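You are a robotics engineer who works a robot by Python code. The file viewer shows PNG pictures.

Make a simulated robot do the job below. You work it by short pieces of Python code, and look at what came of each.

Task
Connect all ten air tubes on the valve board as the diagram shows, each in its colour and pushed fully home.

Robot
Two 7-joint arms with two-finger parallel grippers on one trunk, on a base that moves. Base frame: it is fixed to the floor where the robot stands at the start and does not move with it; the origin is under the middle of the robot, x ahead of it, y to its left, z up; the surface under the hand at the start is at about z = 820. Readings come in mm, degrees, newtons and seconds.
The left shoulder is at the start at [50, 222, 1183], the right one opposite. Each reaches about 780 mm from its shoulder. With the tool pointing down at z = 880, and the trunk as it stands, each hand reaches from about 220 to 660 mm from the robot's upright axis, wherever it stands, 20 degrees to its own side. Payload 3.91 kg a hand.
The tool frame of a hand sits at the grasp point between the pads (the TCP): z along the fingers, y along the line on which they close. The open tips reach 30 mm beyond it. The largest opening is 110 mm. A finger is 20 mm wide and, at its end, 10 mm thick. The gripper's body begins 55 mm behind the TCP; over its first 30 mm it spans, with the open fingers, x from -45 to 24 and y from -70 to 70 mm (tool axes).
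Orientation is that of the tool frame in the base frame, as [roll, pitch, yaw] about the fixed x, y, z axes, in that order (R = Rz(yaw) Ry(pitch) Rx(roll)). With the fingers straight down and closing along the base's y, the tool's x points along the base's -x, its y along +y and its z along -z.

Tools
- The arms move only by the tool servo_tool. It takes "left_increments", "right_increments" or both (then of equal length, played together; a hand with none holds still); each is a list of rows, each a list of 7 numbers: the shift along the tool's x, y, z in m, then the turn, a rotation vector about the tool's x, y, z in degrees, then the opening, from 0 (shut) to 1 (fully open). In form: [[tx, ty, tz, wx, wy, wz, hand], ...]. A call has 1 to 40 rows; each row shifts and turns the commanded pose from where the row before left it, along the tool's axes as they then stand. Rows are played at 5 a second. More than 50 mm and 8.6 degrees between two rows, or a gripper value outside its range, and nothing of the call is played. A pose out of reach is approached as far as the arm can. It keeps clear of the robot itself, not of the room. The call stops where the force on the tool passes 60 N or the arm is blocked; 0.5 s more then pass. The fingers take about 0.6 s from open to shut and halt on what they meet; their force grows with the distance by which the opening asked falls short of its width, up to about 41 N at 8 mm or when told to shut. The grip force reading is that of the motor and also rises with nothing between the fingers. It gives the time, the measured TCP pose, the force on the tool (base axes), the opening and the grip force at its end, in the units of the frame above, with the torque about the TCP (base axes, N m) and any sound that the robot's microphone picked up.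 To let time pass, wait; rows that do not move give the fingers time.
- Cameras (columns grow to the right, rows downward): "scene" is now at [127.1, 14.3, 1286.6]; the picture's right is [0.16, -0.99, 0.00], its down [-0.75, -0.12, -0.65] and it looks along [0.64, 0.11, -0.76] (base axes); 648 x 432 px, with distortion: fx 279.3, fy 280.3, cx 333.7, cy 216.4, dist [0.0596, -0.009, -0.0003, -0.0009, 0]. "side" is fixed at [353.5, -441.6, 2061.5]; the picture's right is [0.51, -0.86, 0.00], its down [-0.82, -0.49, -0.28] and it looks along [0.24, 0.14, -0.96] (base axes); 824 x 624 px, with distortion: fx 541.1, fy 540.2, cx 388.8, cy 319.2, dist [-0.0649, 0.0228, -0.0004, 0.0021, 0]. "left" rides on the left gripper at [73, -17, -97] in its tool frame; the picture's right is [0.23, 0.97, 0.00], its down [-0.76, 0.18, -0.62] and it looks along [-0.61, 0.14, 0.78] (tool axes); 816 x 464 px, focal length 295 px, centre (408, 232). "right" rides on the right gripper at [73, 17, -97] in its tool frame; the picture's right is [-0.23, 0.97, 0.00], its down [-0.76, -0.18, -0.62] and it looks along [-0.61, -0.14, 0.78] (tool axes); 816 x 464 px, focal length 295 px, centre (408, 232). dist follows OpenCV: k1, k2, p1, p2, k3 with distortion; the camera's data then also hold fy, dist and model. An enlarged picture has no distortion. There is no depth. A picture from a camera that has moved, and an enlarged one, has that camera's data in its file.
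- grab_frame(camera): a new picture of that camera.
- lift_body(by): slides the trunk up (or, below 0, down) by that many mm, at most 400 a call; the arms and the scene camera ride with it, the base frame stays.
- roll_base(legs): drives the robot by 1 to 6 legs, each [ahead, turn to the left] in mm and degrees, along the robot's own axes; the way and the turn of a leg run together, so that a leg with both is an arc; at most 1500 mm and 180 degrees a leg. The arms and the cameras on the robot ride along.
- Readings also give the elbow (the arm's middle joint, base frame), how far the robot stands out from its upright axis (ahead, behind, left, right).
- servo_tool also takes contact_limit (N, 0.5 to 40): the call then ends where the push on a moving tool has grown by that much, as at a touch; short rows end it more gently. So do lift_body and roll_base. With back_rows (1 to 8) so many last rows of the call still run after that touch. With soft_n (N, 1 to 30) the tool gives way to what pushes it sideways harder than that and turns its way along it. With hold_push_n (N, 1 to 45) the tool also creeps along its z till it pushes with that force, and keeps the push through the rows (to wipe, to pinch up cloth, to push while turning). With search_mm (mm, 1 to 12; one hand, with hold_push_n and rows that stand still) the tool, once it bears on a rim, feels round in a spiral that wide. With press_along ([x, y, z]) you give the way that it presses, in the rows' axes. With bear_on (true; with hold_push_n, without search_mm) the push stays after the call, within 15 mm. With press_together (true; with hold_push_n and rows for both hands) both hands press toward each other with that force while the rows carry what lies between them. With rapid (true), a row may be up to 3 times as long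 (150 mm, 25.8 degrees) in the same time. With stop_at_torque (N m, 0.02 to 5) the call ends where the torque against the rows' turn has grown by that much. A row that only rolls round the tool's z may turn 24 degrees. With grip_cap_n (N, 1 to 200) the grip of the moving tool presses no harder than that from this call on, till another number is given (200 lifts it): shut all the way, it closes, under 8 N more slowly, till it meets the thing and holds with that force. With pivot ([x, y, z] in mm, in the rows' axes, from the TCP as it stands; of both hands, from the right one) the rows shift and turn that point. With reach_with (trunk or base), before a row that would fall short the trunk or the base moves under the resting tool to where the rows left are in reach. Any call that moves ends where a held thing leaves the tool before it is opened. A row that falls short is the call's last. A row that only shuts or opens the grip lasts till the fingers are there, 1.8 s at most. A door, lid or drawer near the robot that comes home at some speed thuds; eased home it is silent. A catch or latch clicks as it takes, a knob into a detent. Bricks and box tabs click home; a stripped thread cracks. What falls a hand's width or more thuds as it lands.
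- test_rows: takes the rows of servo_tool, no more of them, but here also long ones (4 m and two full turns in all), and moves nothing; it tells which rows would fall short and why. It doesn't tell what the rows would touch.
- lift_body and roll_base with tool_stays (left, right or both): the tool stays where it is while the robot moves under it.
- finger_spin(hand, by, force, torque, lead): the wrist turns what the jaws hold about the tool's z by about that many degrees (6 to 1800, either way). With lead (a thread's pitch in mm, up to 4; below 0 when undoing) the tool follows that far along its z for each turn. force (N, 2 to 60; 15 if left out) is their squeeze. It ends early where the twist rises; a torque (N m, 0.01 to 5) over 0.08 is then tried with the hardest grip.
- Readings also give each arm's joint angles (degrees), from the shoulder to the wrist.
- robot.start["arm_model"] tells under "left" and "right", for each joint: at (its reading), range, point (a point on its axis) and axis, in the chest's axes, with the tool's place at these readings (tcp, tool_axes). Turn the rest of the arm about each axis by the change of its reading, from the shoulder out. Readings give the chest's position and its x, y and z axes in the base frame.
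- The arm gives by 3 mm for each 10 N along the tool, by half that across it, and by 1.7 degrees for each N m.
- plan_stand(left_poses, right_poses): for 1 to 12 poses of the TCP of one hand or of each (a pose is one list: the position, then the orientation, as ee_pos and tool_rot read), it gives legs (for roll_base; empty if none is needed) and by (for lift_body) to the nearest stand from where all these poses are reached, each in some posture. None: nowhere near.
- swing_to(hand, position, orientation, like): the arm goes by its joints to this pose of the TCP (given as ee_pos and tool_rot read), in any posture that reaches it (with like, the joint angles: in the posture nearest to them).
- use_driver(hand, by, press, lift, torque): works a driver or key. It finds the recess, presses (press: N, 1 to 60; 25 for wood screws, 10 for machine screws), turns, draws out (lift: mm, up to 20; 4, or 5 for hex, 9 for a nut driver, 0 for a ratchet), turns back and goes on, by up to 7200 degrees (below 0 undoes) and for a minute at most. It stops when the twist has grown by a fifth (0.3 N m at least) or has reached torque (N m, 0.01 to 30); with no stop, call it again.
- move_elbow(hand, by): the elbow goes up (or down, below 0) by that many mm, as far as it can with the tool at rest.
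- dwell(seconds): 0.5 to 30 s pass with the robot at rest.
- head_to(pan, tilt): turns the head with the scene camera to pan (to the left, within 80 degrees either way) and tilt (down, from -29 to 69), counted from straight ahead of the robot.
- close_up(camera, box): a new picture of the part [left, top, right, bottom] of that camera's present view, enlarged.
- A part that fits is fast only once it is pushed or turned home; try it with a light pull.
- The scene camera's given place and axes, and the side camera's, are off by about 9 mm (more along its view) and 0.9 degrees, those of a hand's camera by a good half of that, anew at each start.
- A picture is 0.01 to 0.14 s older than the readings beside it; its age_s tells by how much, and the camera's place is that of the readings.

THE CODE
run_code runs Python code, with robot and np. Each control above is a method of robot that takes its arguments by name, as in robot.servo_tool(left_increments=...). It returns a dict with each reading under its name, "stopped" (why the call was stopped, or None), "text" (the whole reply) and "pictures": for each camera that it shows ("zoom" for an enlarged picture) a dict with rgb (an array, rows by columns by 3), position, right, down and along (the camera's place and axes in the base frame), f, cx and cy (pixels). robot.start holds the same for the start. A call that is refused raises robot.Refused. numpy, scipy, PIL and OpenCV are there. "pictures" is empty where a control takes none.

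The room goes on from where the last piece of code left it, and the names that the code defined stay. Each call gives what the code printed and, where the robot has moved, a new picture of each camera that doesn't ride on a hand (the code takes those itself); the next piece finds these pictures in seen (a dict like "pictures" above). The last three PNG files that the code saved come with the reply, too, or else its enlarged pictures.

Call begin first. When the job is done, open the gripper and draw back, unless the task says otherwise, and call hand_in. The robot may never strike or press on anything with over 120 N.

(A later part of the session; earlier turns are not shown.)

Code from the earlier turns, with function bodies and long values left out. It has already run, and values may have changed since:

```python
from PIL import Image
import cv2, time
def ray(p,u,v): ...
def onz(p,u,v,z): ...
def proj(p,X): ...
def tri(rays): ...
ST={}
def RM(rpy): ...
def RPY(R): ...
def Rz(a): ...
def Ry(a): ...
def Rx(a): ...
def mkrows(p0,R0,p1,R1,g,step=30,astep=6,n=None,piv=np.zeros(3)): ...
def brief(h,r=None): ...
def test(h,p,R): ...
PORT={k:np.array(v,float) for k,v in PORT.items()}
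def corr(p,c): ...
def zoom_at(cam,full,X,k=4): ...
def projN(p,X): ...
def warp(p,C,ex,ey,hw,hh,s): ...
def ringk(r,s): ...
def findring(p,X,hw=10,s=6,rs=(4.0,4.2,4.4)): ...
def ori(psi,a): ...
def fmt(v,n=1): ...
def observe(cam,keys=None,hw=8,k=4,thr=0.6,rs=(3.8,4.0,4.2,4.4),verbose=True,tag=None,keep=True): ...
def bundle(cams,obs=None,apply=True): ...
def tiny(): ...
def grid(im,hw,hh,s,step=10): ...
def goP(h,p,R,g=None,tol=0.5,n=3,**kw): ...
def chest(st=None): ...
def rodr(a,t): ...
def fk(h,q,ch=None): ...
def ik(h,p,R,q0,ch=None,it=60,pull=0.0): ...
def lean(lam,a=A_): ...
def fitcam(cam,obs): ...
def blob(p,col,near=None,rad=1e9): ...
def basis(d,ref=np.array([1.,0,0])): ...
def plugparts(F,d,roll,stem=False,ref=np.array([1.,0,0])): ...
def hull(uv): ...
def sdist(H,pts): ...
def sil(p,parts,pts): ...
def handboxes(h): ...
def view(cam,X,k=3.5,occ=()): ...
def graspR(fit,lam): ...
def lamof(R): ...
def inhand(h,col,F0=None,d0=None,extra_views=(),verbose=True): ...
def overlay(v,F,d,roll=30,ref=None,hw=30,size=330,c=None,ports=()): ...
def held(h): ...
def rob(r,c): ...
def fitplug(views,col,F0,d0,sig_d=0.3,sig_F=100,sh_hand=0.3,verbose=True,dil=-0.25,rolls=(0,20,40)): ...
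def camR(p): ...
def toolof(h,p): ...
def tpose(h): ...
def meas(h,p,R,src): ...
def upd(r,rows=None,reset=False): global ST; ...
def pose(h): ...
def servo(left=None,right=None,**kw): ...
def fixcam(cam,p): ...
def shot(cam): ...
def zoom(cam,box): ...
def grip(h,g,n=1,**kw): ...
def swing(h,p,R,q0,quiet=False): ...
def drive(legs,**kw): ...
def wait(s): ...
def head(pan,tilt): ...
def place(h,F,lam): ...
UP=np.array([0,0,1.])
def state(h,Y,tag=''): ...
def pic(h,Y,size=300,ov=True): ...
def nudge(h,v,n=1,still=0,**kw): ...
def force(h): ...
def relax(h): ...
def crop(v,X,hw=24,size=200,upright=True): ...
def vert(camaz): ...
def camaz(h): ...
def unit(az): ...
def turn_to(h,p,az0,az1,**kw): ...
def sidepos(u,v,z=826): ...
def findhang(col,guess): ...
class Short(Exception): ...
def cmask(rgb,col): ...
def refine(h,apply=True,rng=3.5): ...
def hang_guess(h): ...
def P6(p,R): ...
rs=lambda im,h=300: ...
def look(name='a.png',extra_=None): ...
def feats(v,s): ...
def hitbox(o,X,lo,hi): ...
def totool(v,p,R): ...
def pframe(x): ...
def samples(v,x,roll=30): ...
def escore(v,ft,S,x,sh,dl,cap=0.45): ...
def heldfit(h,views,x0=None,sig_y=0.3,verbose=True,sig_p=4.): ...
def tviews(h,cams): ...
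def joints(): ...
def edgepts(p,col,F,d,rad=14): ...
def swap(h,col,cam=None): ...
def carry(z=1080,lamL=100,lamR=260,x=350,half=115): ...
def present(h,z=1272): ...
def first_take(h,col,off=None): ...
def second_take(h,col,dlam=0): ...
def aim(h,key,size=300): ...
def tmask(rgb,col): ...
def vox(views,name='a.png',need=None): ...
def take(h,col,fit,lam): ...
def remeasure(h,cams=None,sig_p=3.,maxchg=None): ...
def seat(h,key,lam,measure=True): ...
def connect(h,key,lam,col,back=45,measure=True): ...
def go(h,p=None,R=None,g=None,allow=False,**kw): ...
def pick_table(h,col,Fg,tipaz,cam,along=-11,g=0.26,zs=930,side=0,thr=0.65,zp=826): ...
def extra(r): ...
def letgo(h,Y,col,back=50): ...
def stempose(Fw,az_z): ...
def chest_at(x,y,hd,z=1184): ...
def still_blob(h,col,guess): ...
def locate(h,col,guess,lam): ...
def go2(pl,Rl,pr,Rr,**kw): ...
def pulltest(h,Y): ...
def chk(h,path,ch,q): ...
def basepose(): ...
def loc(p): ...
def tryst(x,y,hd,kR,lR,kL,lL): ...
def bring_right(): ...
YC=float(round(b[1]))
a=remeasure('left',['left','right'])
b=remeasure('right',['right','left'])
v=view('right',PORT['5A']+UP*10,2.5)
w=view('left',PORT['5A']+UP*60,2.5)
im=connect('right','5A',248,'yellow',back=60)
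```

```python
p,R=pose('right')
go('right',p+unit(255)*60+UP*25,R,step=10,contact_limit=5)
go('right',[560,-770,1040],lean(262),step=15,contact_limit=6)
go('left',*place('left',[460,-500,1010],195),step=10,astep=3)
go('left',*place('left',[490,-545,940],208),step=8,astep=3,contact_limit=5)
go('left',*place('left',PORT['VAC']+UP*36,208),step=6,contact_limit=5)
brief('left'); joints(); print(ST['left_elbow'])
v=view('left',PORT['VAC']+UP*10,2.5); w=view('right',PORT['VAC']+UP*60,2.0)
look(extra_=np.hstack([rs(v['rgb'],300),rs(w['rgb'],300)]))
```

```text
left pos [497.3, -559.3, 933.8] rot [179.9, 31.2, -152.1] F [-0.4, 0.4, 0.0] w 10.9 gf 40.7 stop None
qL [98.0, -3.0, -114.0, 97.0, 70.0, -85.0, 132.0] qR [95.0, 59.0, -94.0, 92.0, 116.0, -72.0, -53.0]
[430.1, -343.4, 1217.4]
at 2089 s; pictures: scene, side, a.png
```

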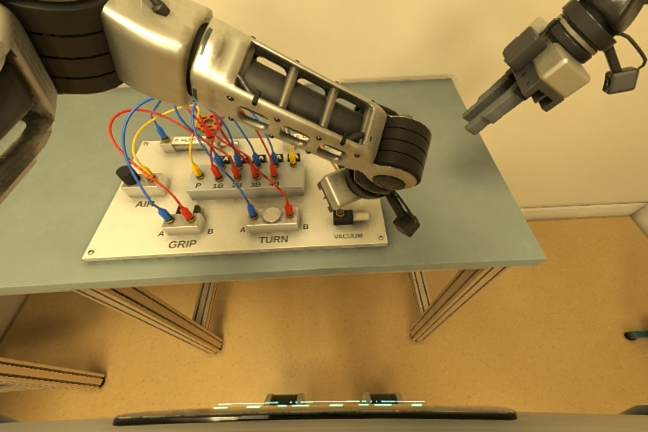

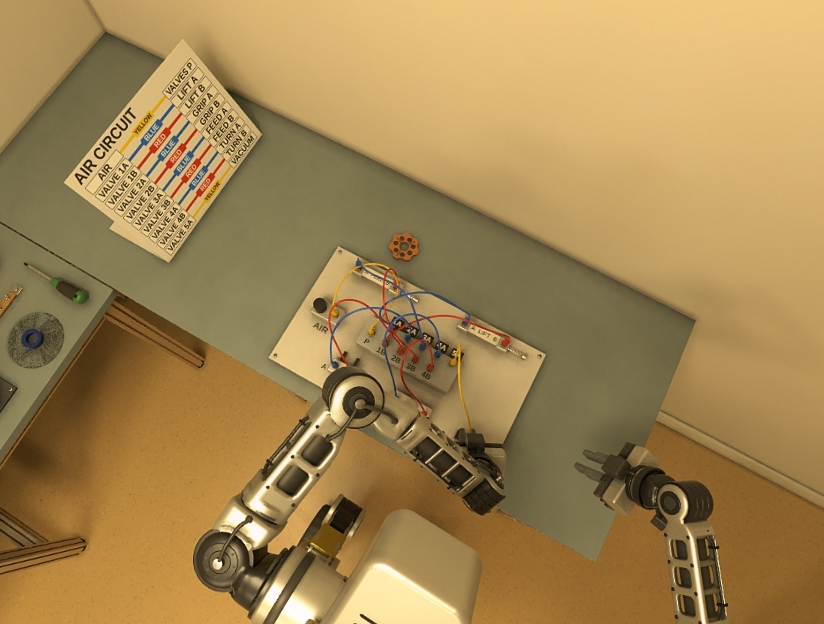

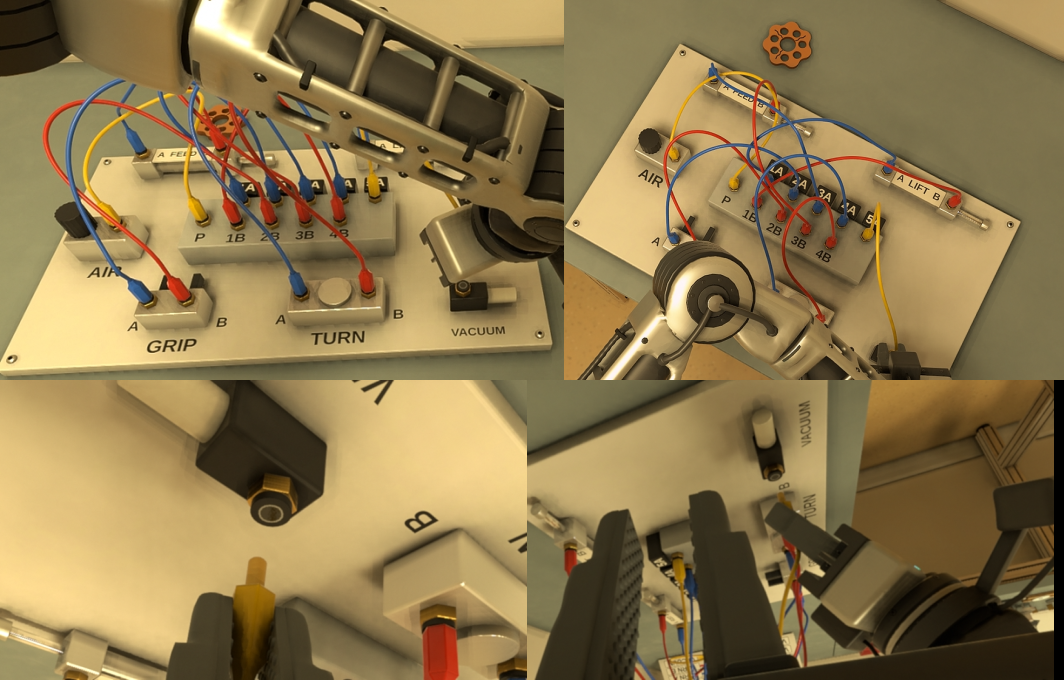

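```python
im=connect('left','VAC',208,'yellow',back=55)
joints(); look(extra_=im)
```

```text
held left [8.9, 0.1, 33.0] a 31.8 change [-0.0, 0.0, 0.1] 0.8 [0.32]
VAC ring 0.86 off [0.3, 1.6, 1.5] tip-ring [-0.3, -1.6, 7.2]
VAC ring 0.78 off [0.2, 2.1, 1.9] tip-ring [0.3, -0.2, 4.7]
  ['the left tool went since the first touch: [-0.4, -0.3, -6.2]', 'heard: snap']
in face-port [0.4, -0.9, -0.1] F [-0.3, 1.4, 3.6] M [-0.04, 0.08, 0.03] w 10.9 | stopped in row 3 (left hand): it sank and bears again, or is held from
pull [-1.9, -0.9, -8.1] 3.0 push [-3.0, -0.3, 7.6]
relaxed face-port [1.2, -0.6, 0.4] F [1.2, -0.2, -0.5] M [-0.02, 0.0, -0.01] w 10.9 | 
qL [93.0, -10.0, -115.0, 98.0, 68.0, -90.0, 142.0] qR [95.0, 59.0, -94.0, 92.0, 116.0, -72.0, -53.0]
at 2110 s; pictures: scene, side, a.png
```

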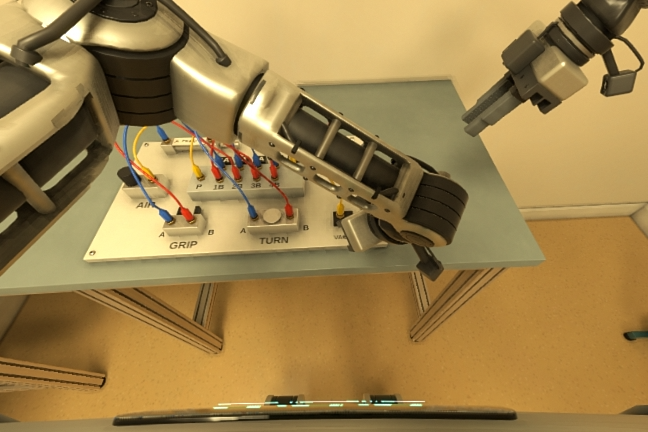

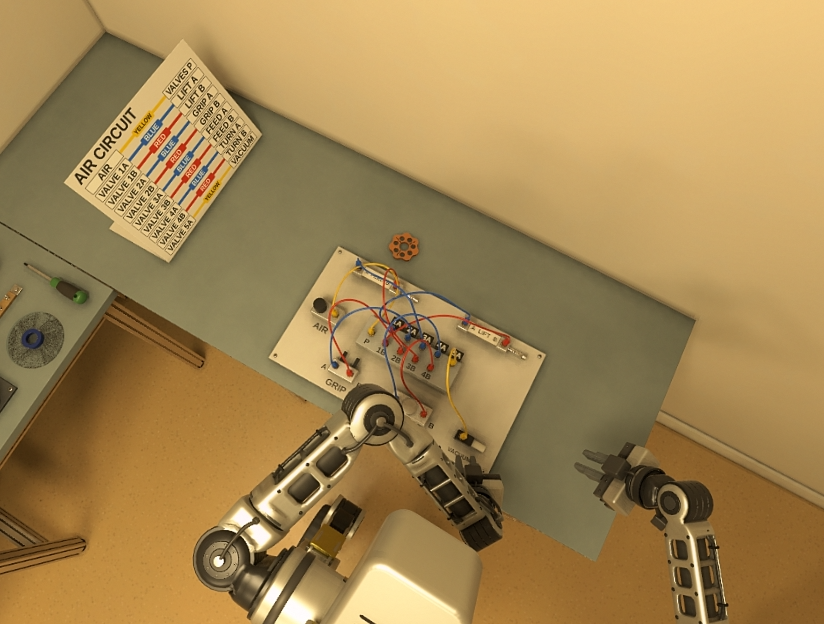

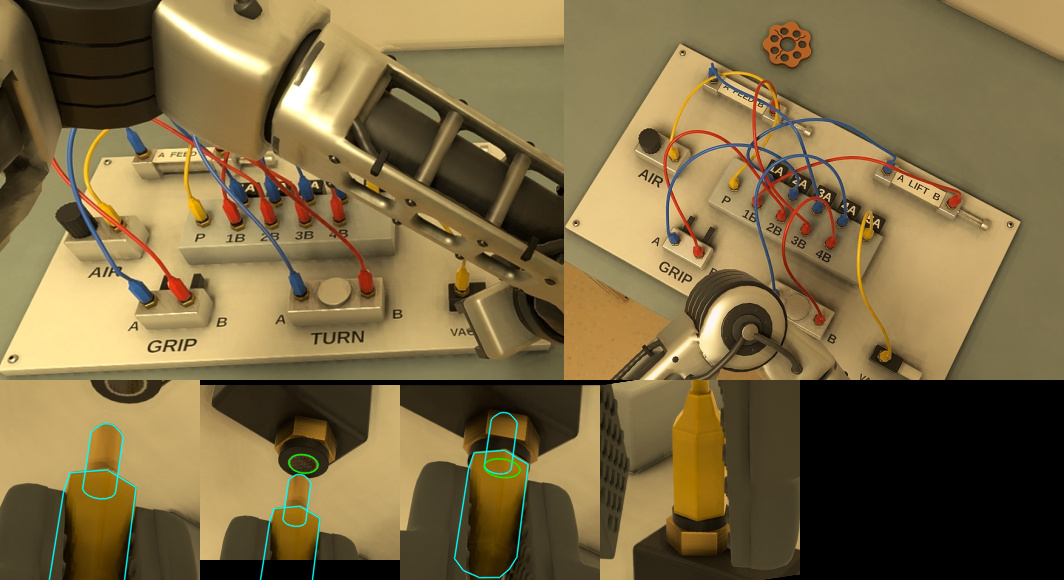

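```python
p,R=pose('left')
go('left',p+[-15,0,70],lean(200),step=10,astep=3,contact_limit=5)
go('left',[425,-490,1100],lean(165),step=15,astep=4,contact_limit=8)
hd=basepose()[1]
go2(loc([380,110,1160]),lean(120+hd),loc([420,-220,1150]),lean(255+hd,20),step=20,astep=4)
drive([[-60,0],[0,-60],[-200,0],[0,60]])
b,hd=basepose(); head(0,42)
go('left',[400,-330,1040],lean(160,40),step=15,astep=4)
go('left',[420,-345,950],lean(180,45),step=12,astep=4,contact_limit=5); joints()
def sheet(cam,keys,name,hw=17,size=210):
    ims=[]
    for k in keys:
        X=PORT[k]+UP*4; c=crop(view(cam,X,6),X,hw,size).copy(); cv2.putText(c,k,(4,20),0,0.7,(255,255,255),2); ims.append(c)
    while len(ims)%5: ims.append(np.zeros_like(ims[0]))
    Image.fromarray(np.vstack([np.hstack(ims[i:i+5]) for i in range(0,len(ims),5)])).save(name)
sheet('left',list(PORT),'a.png')
```

```text
base [-74.0, -353.9, -1.7] None
qL [84.0, 18.0, -104.0, 106.0, 35.0, -81.0, 100.0] qR [112.0, 60.0, -90.0, 106.0, 115.0, -87.0, -27.0]
at 2139 s; pictures: scene, side, a.png
```

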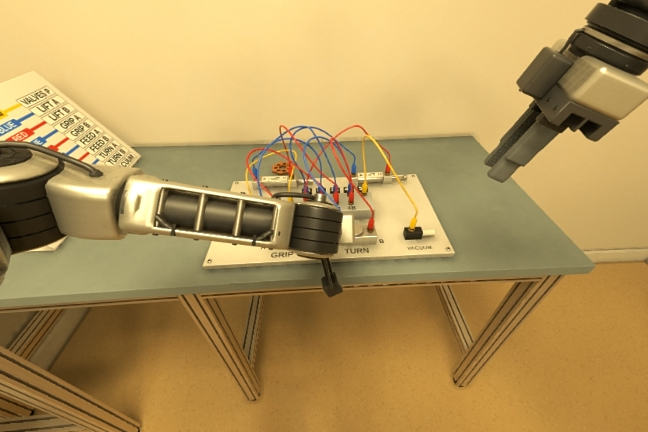

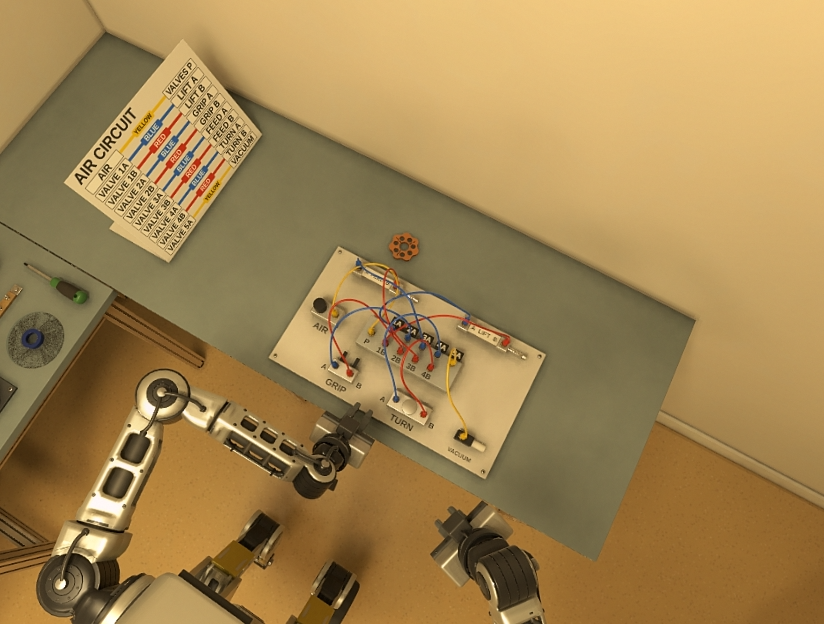

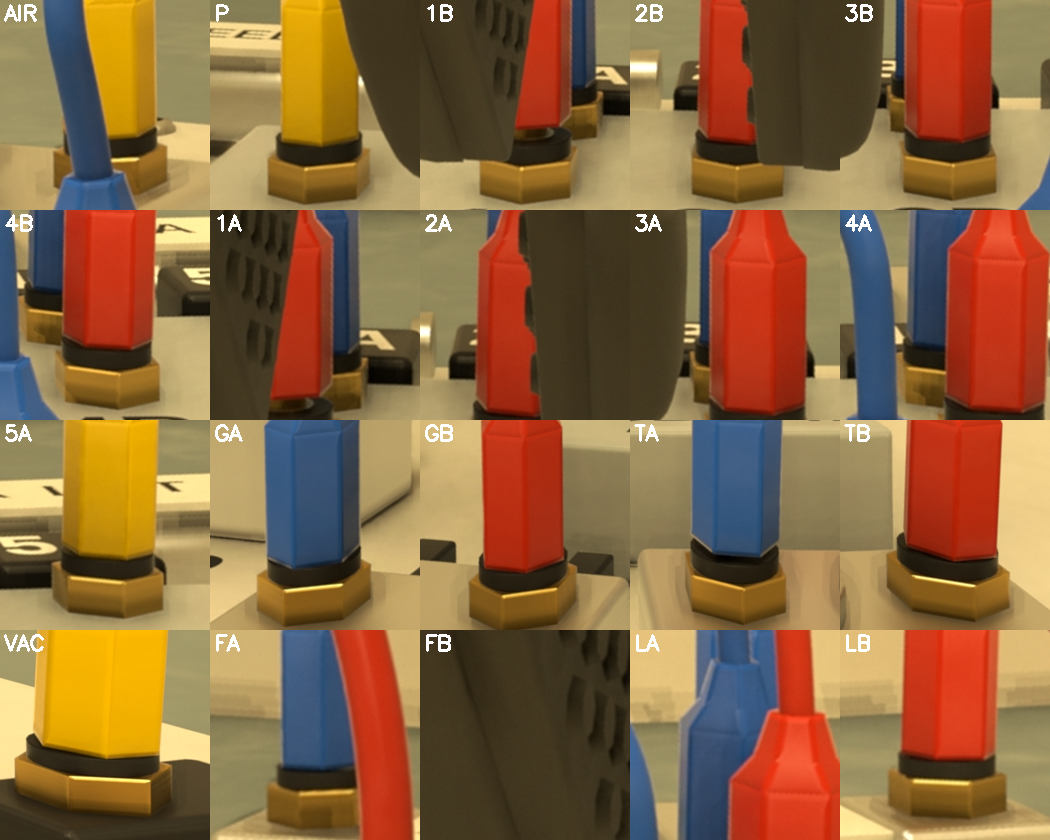

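```python
go('left',[415,-375,895],lean(180,52),g=0.8,step=8,astep=3,contact_limit=5); joints()
print(shot('left')['position'])
sheet('left',list(PORT),'a.png',hw=12)
go('left',[410,-310,895],lean(180,52),step=8,astep=3,contact_limit=5)
sheet('left',list(PORT),'b.png',hw=12)
```

```text
qL [77.0, 10.0, -110.0, 98.0, 20.0, -82.0, 108.0] qR [112.0, 60.0, -90.0, 106.0, 115.0, -87.0, -27.0]
[ 291.  -393.2  896.2]
at 2145 s; pictures: scene, side, a.png, b.png
```

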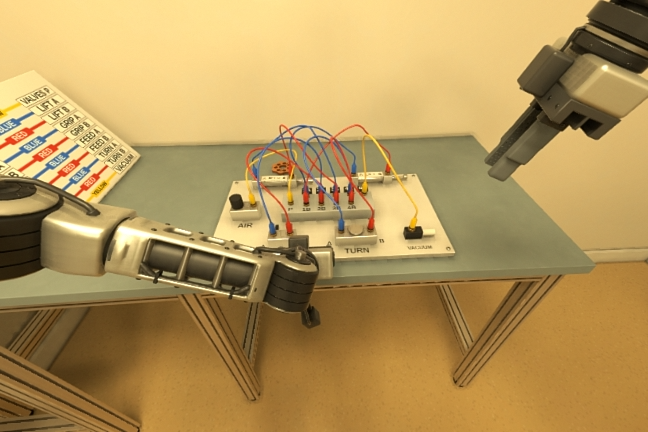

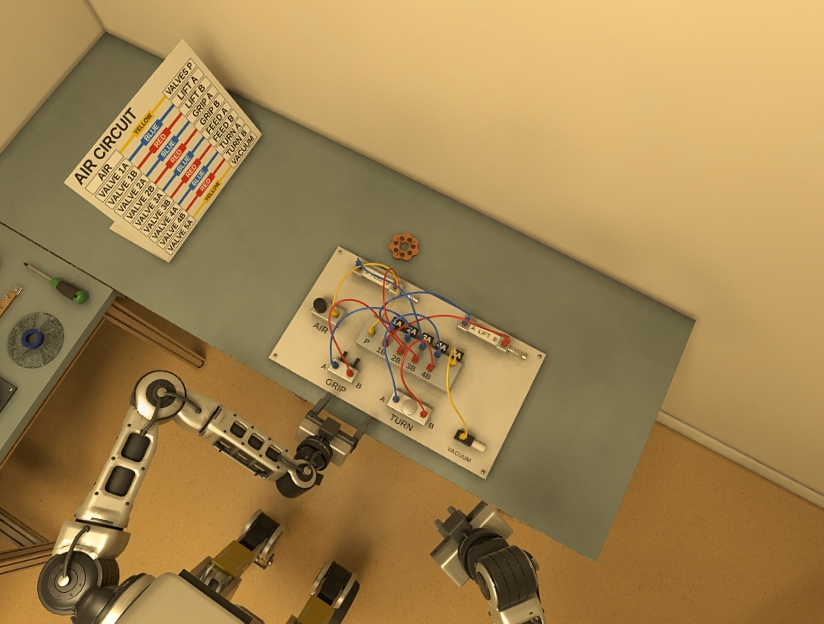

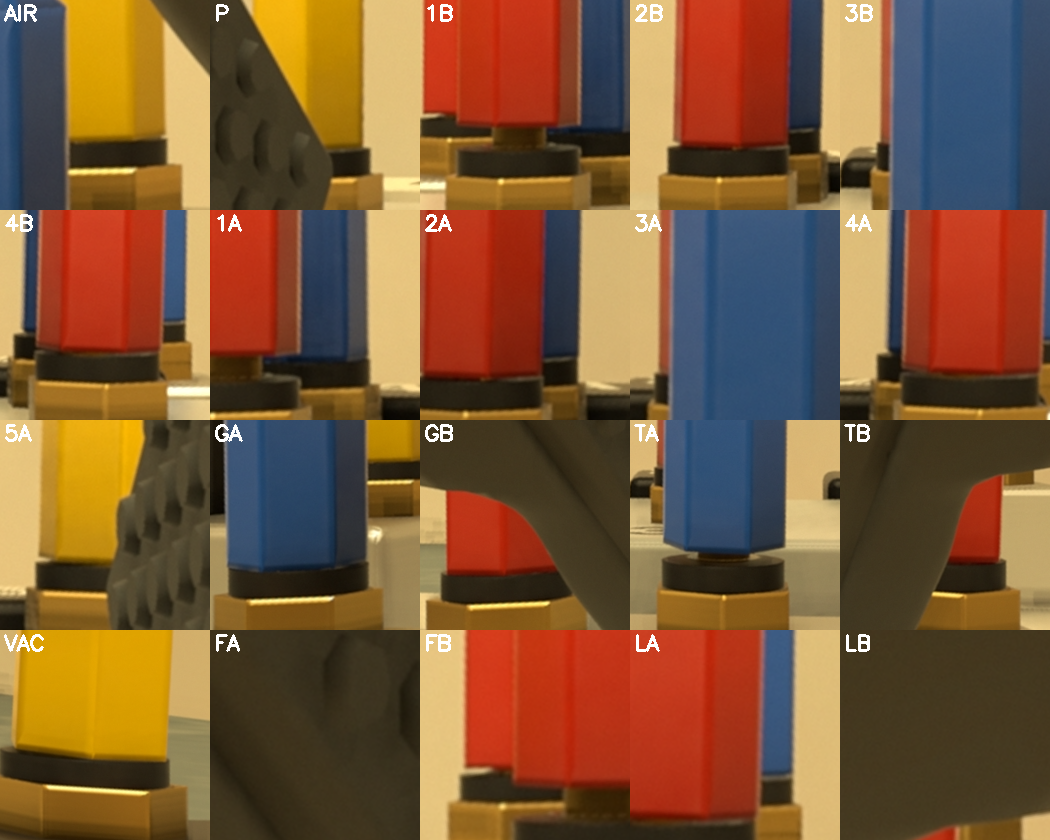

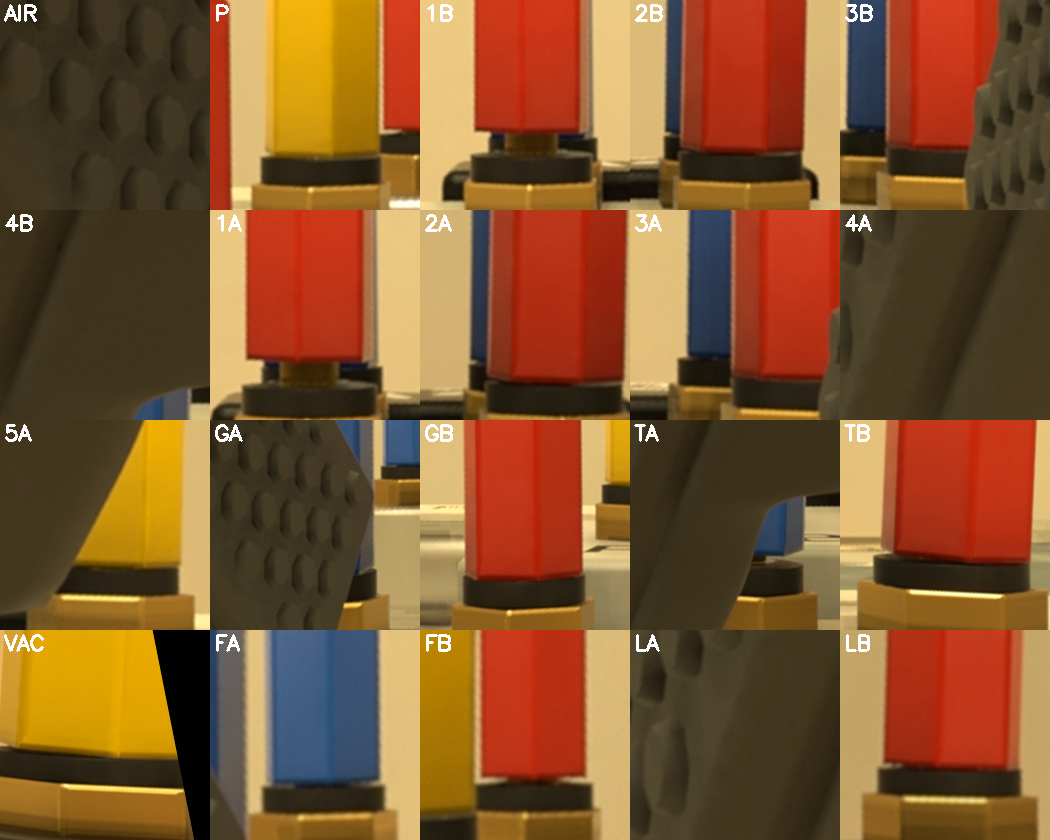

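```python
go('left',[385,-310,1000],lean(170,40),g=1.0,step=12,astep=4,contact_limit=5)
go('left',[350,-200,1130],lean(120,30),step=15,astep=4)
drive([[135,0]]); head(0,50)
C=np.array([600,-320,960.])
go('left',[520,-30,1120],lean(105,45),step=15,astep=4,contact_limit=6)
go('left',[540,-20,1050],lean(100,66),step=15,astep=4,contact_limit=6)
go('right',[540,-660,1120],lean(255,45),g=1.0,step=15,astep=4,contact_limit=6)
go('right',[550,-670,1050],lean(258,66),step=15,astep=4,contact_limit=6); joints()
VS=[view('scene',C,2.0),view('side',C,3.4),view('left',C,1.5),view('right',C,1.5)]
Image.fromarray(np.vstack([np.hstack([rs(v['rgb'],430) for v in VS[:2]])[:,:1200],np.hstack([rs(v['rgb'],430) for v in VS[2:]])[:,:1200]])).save('a.png')
```

```text
base [61.2, -356.4, -1.3] None
qL [78.0, 73.0, -85.0, 74.0, 156.0, -76.0, -93.0] qR [77.0, 67.0, -83.0, 75.0, 154.0, -71.0, -89.0]
at 2174 s; pictures: scene, side, a.png
```

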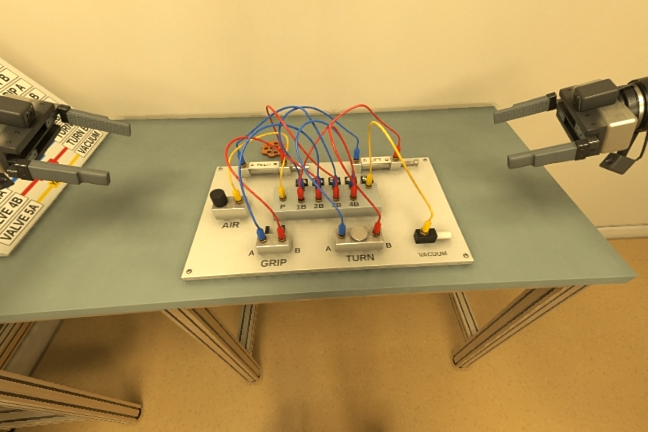

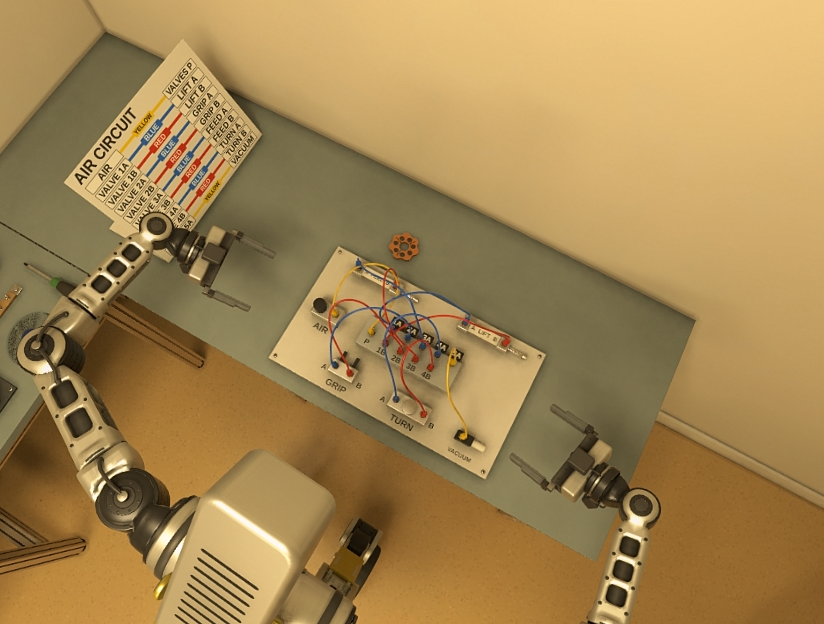

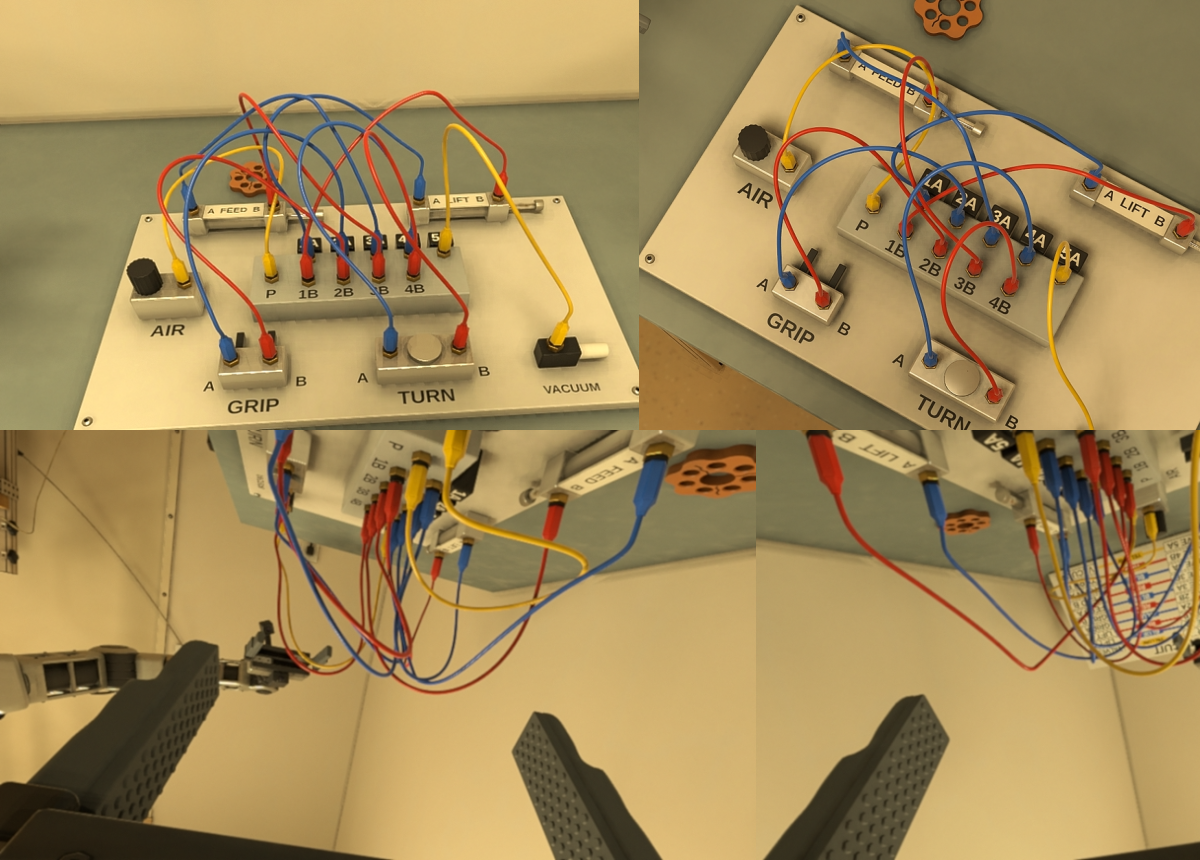

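```python
C2=np.array([590,-305,940.])
V1=view('scene',C2,3.3); V2=view('side',C2,4.6)
print(V1['rgb'].shape,V2['rgb'].shape)
Image.fromarray(cv2.resize(V1['rgb'],None,fx=2,fy=2,interpolation=cv2.INTER_CUBIC)).save('a.png'); Image.fromarray(V2['rgb']).save('b.png')
```

```text
(436, 648, 3) (626, 824, 3)
at 2174 s; pictures: a.png, b.png
```

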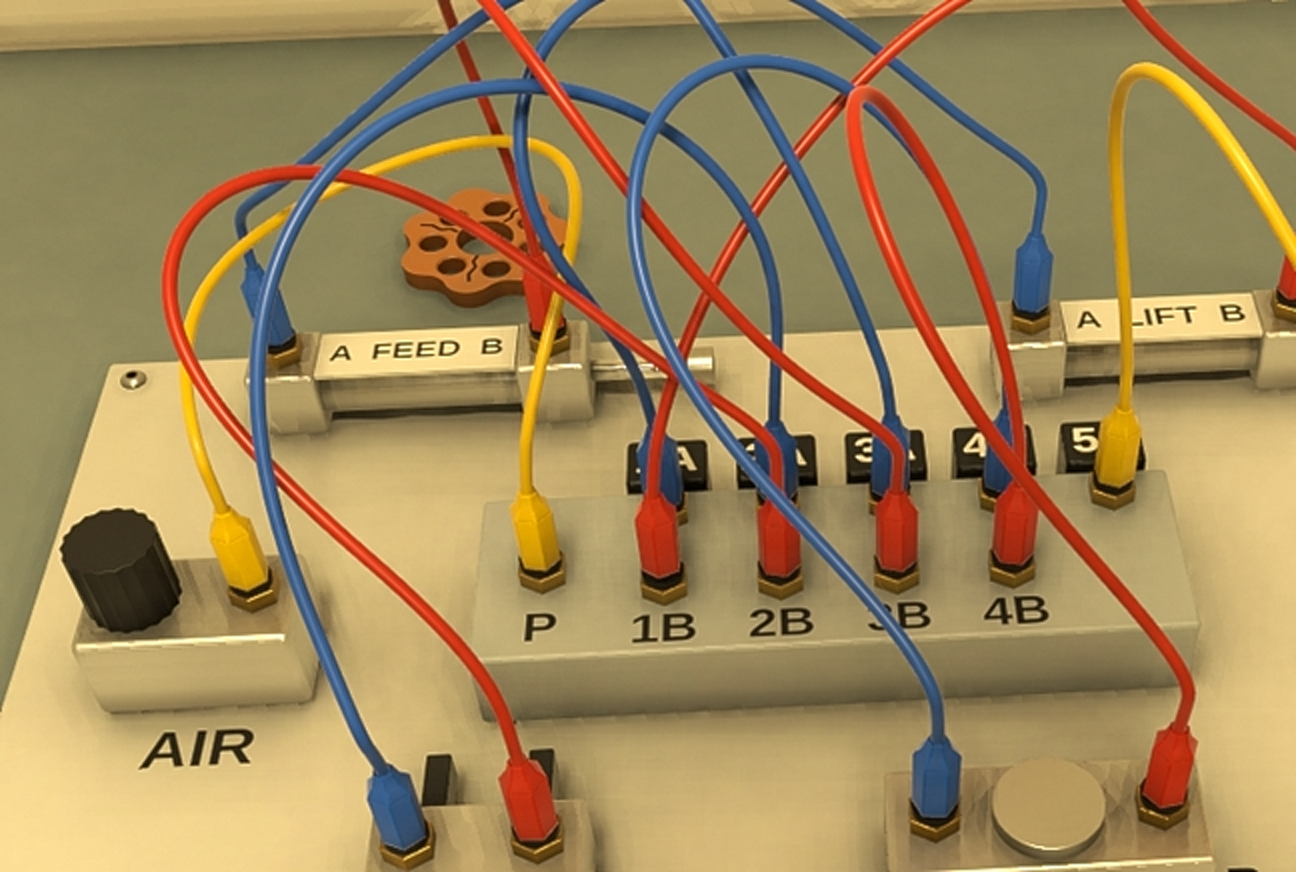

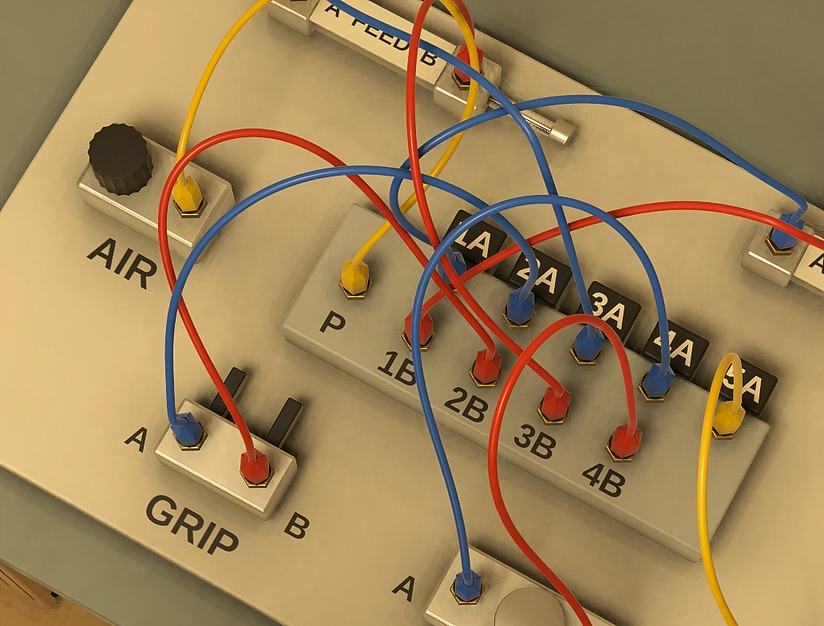

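```python
from scipy.interpolate import splprep, splev
from scipy.optimize import least_squares
from scipy.spatial import cKDTree
TR={'GB-2B':([(522,765),(505,710),(470,650),(400,580),(320,510),(250,440),(195,370),(170,290),(180,235),(230,190),(300,172),(380,185),(450,215),(530,260),(600,318),(680,372),(750,420),(778,460),(778,505)],[(255,460),(235,415),(200,350),(172,280),(162,215),(175,168),(215,140),(265,132),(320,150),(370,195),(420,255),(460,310),(488,345),(487,362)]),
'GA-2A':([(385,775),(345,715),(305,620),(270,500),(258,400),(265,300),(295,215),(350,145),(430,100),(520,86),(600,97),(680,140),(740,200),(770,270),(776,350),(775,425)],[(183,425),(170,405),(170,340),(182,275),(215,225),(270,190),(340,172),(410,173),(470,195),(515,235),(535,275),(522,300)]),
'TA-4A':([(937,740),(935,695),(900,635),(840,565),(770,495),(700,400),(650,310),(633,220),(645,140),(690,85),(760,62),(830,75),(890,120),(940,190),(985,290),(1005,400)],[(467,580),(460,530),(438,450),(420,380),(418,310),(435,255),(475,215),(540,198),(600,212),(645,255),(665,320),(660,375)]),
'TB-4B':([(1180,730),(1188,685),(1150,620),(1080,540),(1010,460),(940,370),(890,270),(858,170),(855,105),(870,92),(905,130),(950,205),(990,300),(1012,400),(1018,485)],[(588,650),(585,625),(545,570),(505,510),(493,450),(505,385),(540,335),(585,318),(615,340),(632,390),(627,432)]),
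'3B':([(897,490),(895,450),(850,410),(780,355),(700,280),(630,195),(560,100),(490,0)],[(555,398),(555,385),(510,345),(465,290),(428,225),(413,150),(412,90)]),
'1B':([(655,495),(658,430),(690,330),(730,250),(790,160),(860,85),(960,0)],[(420,320),(430,300),(490,260),(560,232),(640,208),(720,207)])}
def dens(P,n=160):
    t,_=splprep(np.array(P,float).T,s=0,k=3); return np.array(splev(np.linspace(0,1,n),t)).T
def rays(v,uv):
    d=v['along']+np.outer((uv[:,0]-v['cx'])/v['f'],v['right'])+np.outer((uv[:,1]-v['cy'])/v['f'],v['down']); return d/np.linalg.norm(d,axis=1)[:,None]
TUBE={}
for k,(a,b) in TR.items():
    A=rays(V1,dens(a)/2); B=rays(V2,dens(b)); o1,o2=V1['position'],V2['position']; w=o2-o1
    N=np.cross(A[:,None],B[None]); D=np.abs(N@w)/np.linalg.norm(N,axis=2); n=len(A)
    S=np.full((n+1,n+1),1e9); S[0,0]=0
    for i in range(n):
        for j in range(n): S[i+1,j+1]=D[i,j]+min(S[i,j],S[i,j+1]+2,S[i+1,j]+2)
    i,j=n,n; P=[]; er=[]
    while i>0 and j>0:
        M=np.stack([A[i-1],-B[j-1]],1); t=np.linalg.lstsq(M,w,rcond=None)[0]; P.append((o1+A[i-1]*t[0]+o2+B[j-1]*t[1])/2); er.append(D[i-1,j-1])
        m=np.argmin([S[i-1,j-1],S[i-1,j]+2,S[i,j-1]+2]); i,j=[(i-1,j-1),(i-1,j),(i,j-1)][m]
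    P=np.array(P[::-1]); t,_=splprep((P+np.random.randn(*P.shape)*.01).T,s=len(P)*6); P=np.array(splev(np.linspace(0,1,150),t)).T; TUBE[k]=P
    print(k,'err %.1f'%np.mean(er),'len %.0f'%np.linalg.norm(np.diff(P,axis=0),axis=1).sum(),[tuple(int(x) for x in p-[0,0,876]) for p in P[::12]])
```

```text
GB-2B err 0.5 len 403 [(498, -269, 21), (501, -269, 55), (510, -252, 80), (524, -227, 100), (543, -204, 117), (567, -192, 132), (593, -198, 142), (611, -219, 139), (618, -248, 125), (616, -278, 106), (608, -304, 86), (599, -327, 65), (594, -345, 41)]
GA-2A err 0.4 len 395 [(492, -234, 26), (502, -225, 53), (518, -217, 80), (537, -213, 106), (557, -216, 131), (577, -227, 152), (596, -245, 164), (613, -270, 164), (627, -298, 152), (634, -322, 131), (634, -339, 104), (632, -347, 73), (634, -344, 41)]
TA-4A err 0.4 len 382 [(494, -390, 29), (508, -382, 53), (524, -363, 70), (542, -342, 85), (564, -322, 104), (587, -311, 123), (611, -310, 139), (632, -324, 147), (649, -347, 145), (657, -373, 131), (654, -394, 106), (644, -409, 76), (633, -415, 48)]
TB-4B err 0.6 len 389 [(494, -456, 29), (502, -450, 58), (508, -433, 83), (513, -413, 108), (520, -393, 136), (533, -377, 163), (554, -369, 179), (580, -369, 178), (602, -378, 161), (612, -391, 134), (610, -404, 104), (603, -414, 72), (598, -417, 42)]
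3B err 0.4 len 205 [(594, -388, 38), (596, -378, 47), (597, -368, 58), (597, -357, 71), (598, -347, 84), (599, -336, 99), (600, -325, 113), (603, -315, 127), (608, -304, 140), (614, -295, 152), (622, -286, 161), (634, -278, 168), (648, -271, 172)]
1B err 0.2 len 182 [(600, -304, 30), (604, -306, 44), (609, -310, 58), (614, -315, 70), (621, -321, 81), (628, -328, 92), (636, -337, 102), (644, -345, 110), (652, -355, 118), (660, -365, 126), (668, -376, 132), (675, -387, 138), (682, -399, 143)]
at 2174 s; pictures: none, as the robot has not moved
```

```python
def boxes(w):
    B=[]
    for s in(1,-1):
        B.append(([0,s*(w/2+5),17],[10,5,13])); B.append(([0,s*(w/2+9),-26],[11,9,30]))
    B+= [([0,0,-90],[24,70,35]),([-35,0,-87],[11,22,32]),([0,0,-165],[40,40,40]),([73,-17,-102],[22,22,22])]
    return [(np.array(c,float),np.array(e,float)) for c,e in B]
def sd(P,p,R,w):
    Q=(P-p)@R; out=np.full(len(P),1e9)
    for c,e in boxes(w):
        d=np.abs(Q-c)-e; out=np.minimum(out,np.linalg.norm(np.maximum(d,0),axis=1)+np.minimum(d.max(1),0))
    return out
PL={k:X+np.outer(np.arange(-4,27,3),UP) for k,X in PORT.items()}
def gpose(X,lam,a,hh=15,zt=21):
    R=lean(lam,a); return X+UP*hh-R@np.array([0,0,zt]),R
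def clear(p,R,w,skip):
    o={k:sd(P[::2],p,R,w).min()-2 for k,P in TUBE.items() if k!=skip}
    o['plugs']=min(sd(P,p,R,w).min()-6.5 for k,P in PL.items() if k!=skip); return o
res=[]
for lam in range(130,216,5):
    for a in (25,30,35,40,45,50,55):
        p,R=gpose(PORT['1B'],lam,a); c0=clear(p,R,22,'1B'); m0=min(c0.values())
        if m0<-8: continue
        best=None
        for el in (10,25,40,55):
            for daz in (-20,-10,0,10,20):
                d=unit(lam+daz)*np.cos(np.radians(el))+UP*np.sin(np.radians(el))
                m=min(min(clear(p+d*s,R,22,'1B').values()) for s in range(15,170,15))
                if best is None or m>best[0]: best=(m,el,daz)
        res.append((min(m0,best[0]),lam,a,m0,best,c0))
res.sort(key=lambda r:-r[0])
for r in res[:12]: print('%.1f'%r[0],r[1],r[2],'final %.1f'%r[3],'path %.1f el %d daz %d'%r[4],{k:int(v) for k,v in r[5].items()})
```

```text
-8.0 160 35 final -8.0 path -6.3 el 55 daz 20 {'GB-2B': -6, 'GA-2A': -6, 'TA-4A': -7, 'TB-4B': 35, '3B': 16, 'plugs': 5}
-17.5 145 30 final -7.9 path -17.5 el 25 daz 20 {'GB-2B': -4, 'GA-2A': -7, 'TA-4A': -3, 'TB-4B': 47, '3B': 14, 'plugs': 1}
-20.5 140 30 final -5.3 path -20.5 el 40 daz 20 {'GB-2B': -3, 'GA-2A': -5, 'TA-4A': -2, 'TB-4B': 53, '3B': 16, 'plugs': 0}
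-24.1 135 30 final -6.9 path -24.1 el 55 daz -20 {'GB-2B': -3, 'GA-2A': -6, 'TA-4A': -1, 'TB-4B': 60, '3B': 17, 'plugs': 0}
at 2174 s; pictures: none, as the robot has not moved
```

```python
res=[]
for lam in range(150,181,3):
    for a in range(30,56,3):
        p,R=gpose(PORT['1B'],lam,a,hh=17,zt=24); c0=clear(p,R,20,'1B'); m0=min(c0.values())
        if m0<-12 or c0['plugs']<4: continue
        best=None
        for el in (25,35,45,55,65):
            for daz in (-10,0,10,20,30):
                d=unit(lam+daz)*np.cos(np.radians(el))+UP*np.sin(np.radians(el))
                m=min(min(clear(p+d*s,R,20,'1B').values()) for s in range(12,130,12))
                if best is None or m>best[0]: best=(m,el,daz)
        res.append((min(m0,best[0]),lam,a,m0,best,c0))
res.sort(key=lambda r:-r[0])
for r in res[:8]: print('%.1f'%r[0],r[1],r[2],'final %.1f'%r[3],'path %.1f el %d daz %d'%r[4],{k:int(v) for k,v in r[5].items()})
_,lam1,a1,_,(m,el1,daz1),_=res[0]
p1,R1=gpose(PORT['1B'],lam1,a1,hh=17,zt=24); d1=unit(lam1+daz1)*np.cos(np.radians(el1))+UP*np.sin(np.radians(el1))
for s in range(0,170,15): print(s,{k:int(v) for k,v in clear(p1+d1*s,R1,20,'1B').items()})
q=chk('left',[(p1+d1*160,R1),(p1,R1),gpose(PORT['TA'],190,35,17,24)],chest(),np.array([102,4,-115,107,69,-84,100.]))
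```

```text
-6.8 159 33 final -6.8 path -3.4 el 45 daz 30 {'GB-2B': -3, 'GA-2A': -6, 'TA-4A': -5, 'TB-4B': 32, '3B': 15, 'plugs': 7}
-7.0 162 33 final -7.0 path -2.9 el 65 daz 10 {'GB-2B': -3, 'GA-2A': -3, 'TA-4A': -7, 'TB-4B': 28, '3B': 14, 'plugs': 8}
-7.4 162 36 final -7.4 path -4.9 el 65 daz 30 {'GB-2B': -7, 'GA-2A': -5, 'TA-4A': -5, 'TB-4B': 33, '3B': 18, 'plugs': 8}
-7.6 165 36 final -7.6 path -5.1 el 55 daz 30 {'GB-2B': -7, 'GA-2A': -1, 'TA-4A': -6, 'TB-4B': 29, '3B': 17, 'plugs': 9}
-8.0 168 36 final -8.0 path -5.6 el 55 daz 20 {'GB-2B': -7, 'GA-2A': 1, 'TA-4A': -7, 'TB-4B': 24, '3B': 16, 'plugs': 10}
-8.1 159 30 final -8.1 path -4.2 el 55 daz 20 {'GB-2B': 0, 'GA-2A': -5, 'TA-4A': -8, 'TB-4B': 28, '3B': 10, 'plugs': 7}
-8.2 165 33 final -8.2 path -2.7 el 65 daz 10 {'GB-2B': -2, 'GA-2A': 0, 'TA-4A': -8, 'TB-4B': 24, '3B': 12, 'plugs': 9}
-8.3 159 36 final -8.3 path -5.4 el 65 daz 30 {'GB-2B': -7, 'GA-2A': -8, 'TA-4A': -3, 'TB-4B': 37, '3B': 19, 'plugs': 7}
0 {'GB-2B': -3, 'GA-2A': -6, 'TA-4A': -5, 'TB-4B': 32, '3B': 15, 'plugs': 7}
15 {'GB-2B': -2, 'GA-2A': -2, 'TA-4A': 0, 'TB-4B': 30, '3B': 23, 'plugs': 9}
30 {'GB-2B': -1, 'GA-2A': 1, 'TA-4A': 7, 'TB-4B': 27, '3B': 31, 'plugs': 18}
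45 {'GB-2B': -1, 'GA-2A': 6, 'TA-4A': 6, 'TB-4B': 25, '3B': 41, 'plugs': 31}
60 {'GB-2B': 9, 'GA-2A': 17, 'TA-4A': 4, 'TB-4B': 24, '3B': 45, 'plugs': 45}
75 {'GB-2B': 23, 'GA-2A': 25, 'TA-4A': 8, 'TB-4B': 30, '3B': 51, 'plugs': 57}
90 {'GB-2B': 30, 'GA-2A': 38, 'TA-4A': 7, 'TB-4B': 40, '3B': 58, 'plugs': 57}
105 {'GB-2B': 34, 'GA-2A': 51, 'TA-4A': 14, 'TB-4B': 48, '3B': 65, 'plugs': 61}
120 {'GB-2B': 40, 'GA-2A': 66, 'TA-4A': 28, 'TB-4B': 52, '3B': 72, 'plugs': 68}
135 {'GB-2B': 46, 'GA-2A': 80, 'TA-4A': 41, 'TB-4B': 53, '3B': 81, 'plugs': 77}
150 {'GB-2B': 56, 'GA-2A': 89, 'TA-4A': 55, 'TB-4B': 55, '3B': 91, 'plugs': 88}
165 {'GB-2B': 67, 'GA-2A': 98, 'TA-4A': 68, 'TB-4B': 57, '3B': 102, 'plugs': 100}
  [472.0, -317.0, 1026.0] [111.0, 30.0, -112.0, 127.0, 63.0, -64.0, 86.0] 0.1 [372.0, -6.0, 1277.0]
  [584.0, -299.0, 913.0] [96.0, 26.0, -120.0, 99.0, 54.0, -47.0, 74.0] 0.1 [394.0, -24.0, 1207.0]
  [488.0, -390.0, 908.0] [87.0, 3.0, -111.0, 101.0, 50.0, -85.0, 119.0] 0.0 [414.0, -142.0, 1167.0]
at 2174 s; pictures: none, as the robot has not moved
```

```python
go('right',[500,-680,1130],lean(255,35),g=0.5,step=15,astep=4,contact_limit=6)
go('right',[440,-620,1130],lean(255,25),step=20,astep=4)
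go('left',[490,-90,1140],lean(105,40),g=0.22,step=15,astep=4,contact_limit=6)
go('left',[420,-260,1130],lean(140,33),step=15,astep=4)
go('left',[420,-385,1010],lean(185,33),step=12,astep=4,contact_limit=5)
pT,RT=gpose(PORT['TA'],188,33,hh=16,zt=22); dT=unit(188)*np.cos(np.radians(30))+UP*np.sin(np.radians(30))
print([ {k:int(v) for k,v in clear(pT+dT*s,RT,22,'TA').items()} for s in (0,30)])
go('left',pT+dT*35,RT,step=8,astep=3,contact_limit=4); joints()
ft=fitplug([view('left',PORT['TA']+UP*11,4,('left',))],'blue',PORT['TA']+UP*1.3,-UP,sig_d=0.02,sig_F=1.0)
print('tool',fmt((ft['F']-pose('left')[0])@pose('left')[1]))
Image.fromarray(np.hstack([rs(ft['im'],400),rs(view('left',PORT['TA']+UP*11,2.5)['rgb'],400)])).save('a.png')
```

```text
[{'GB-2B': 67, 'GA-2A': 104, 'TA-4A': 7, 'TB-4B': 10, '3B': 81, '1B': 107, 'plugs': 32}, {'GB-2B': 91, 'GA-2A': 123, 'TA-4A': 10, 'TB-4B': 35, '3B': 103, '1B': 129, 'plugs': 40}]
qL [90.0, 3.0, -111.0, 107.0, 54.0, -85.0, 121.0] qR [103.0, 74.0, -82.0, 114.0, 116.0, -86.0, -33.0]
fit F [501.3, -387.0, 872.7] d [0.002, -0.004, -1.0] roll 34 [(178, 1.0, [-0.1, -0.0, -0.2])]
tool [-8.4, 0.9, 63.8]
at 2200 s; pictures: scene, side, a.png
```

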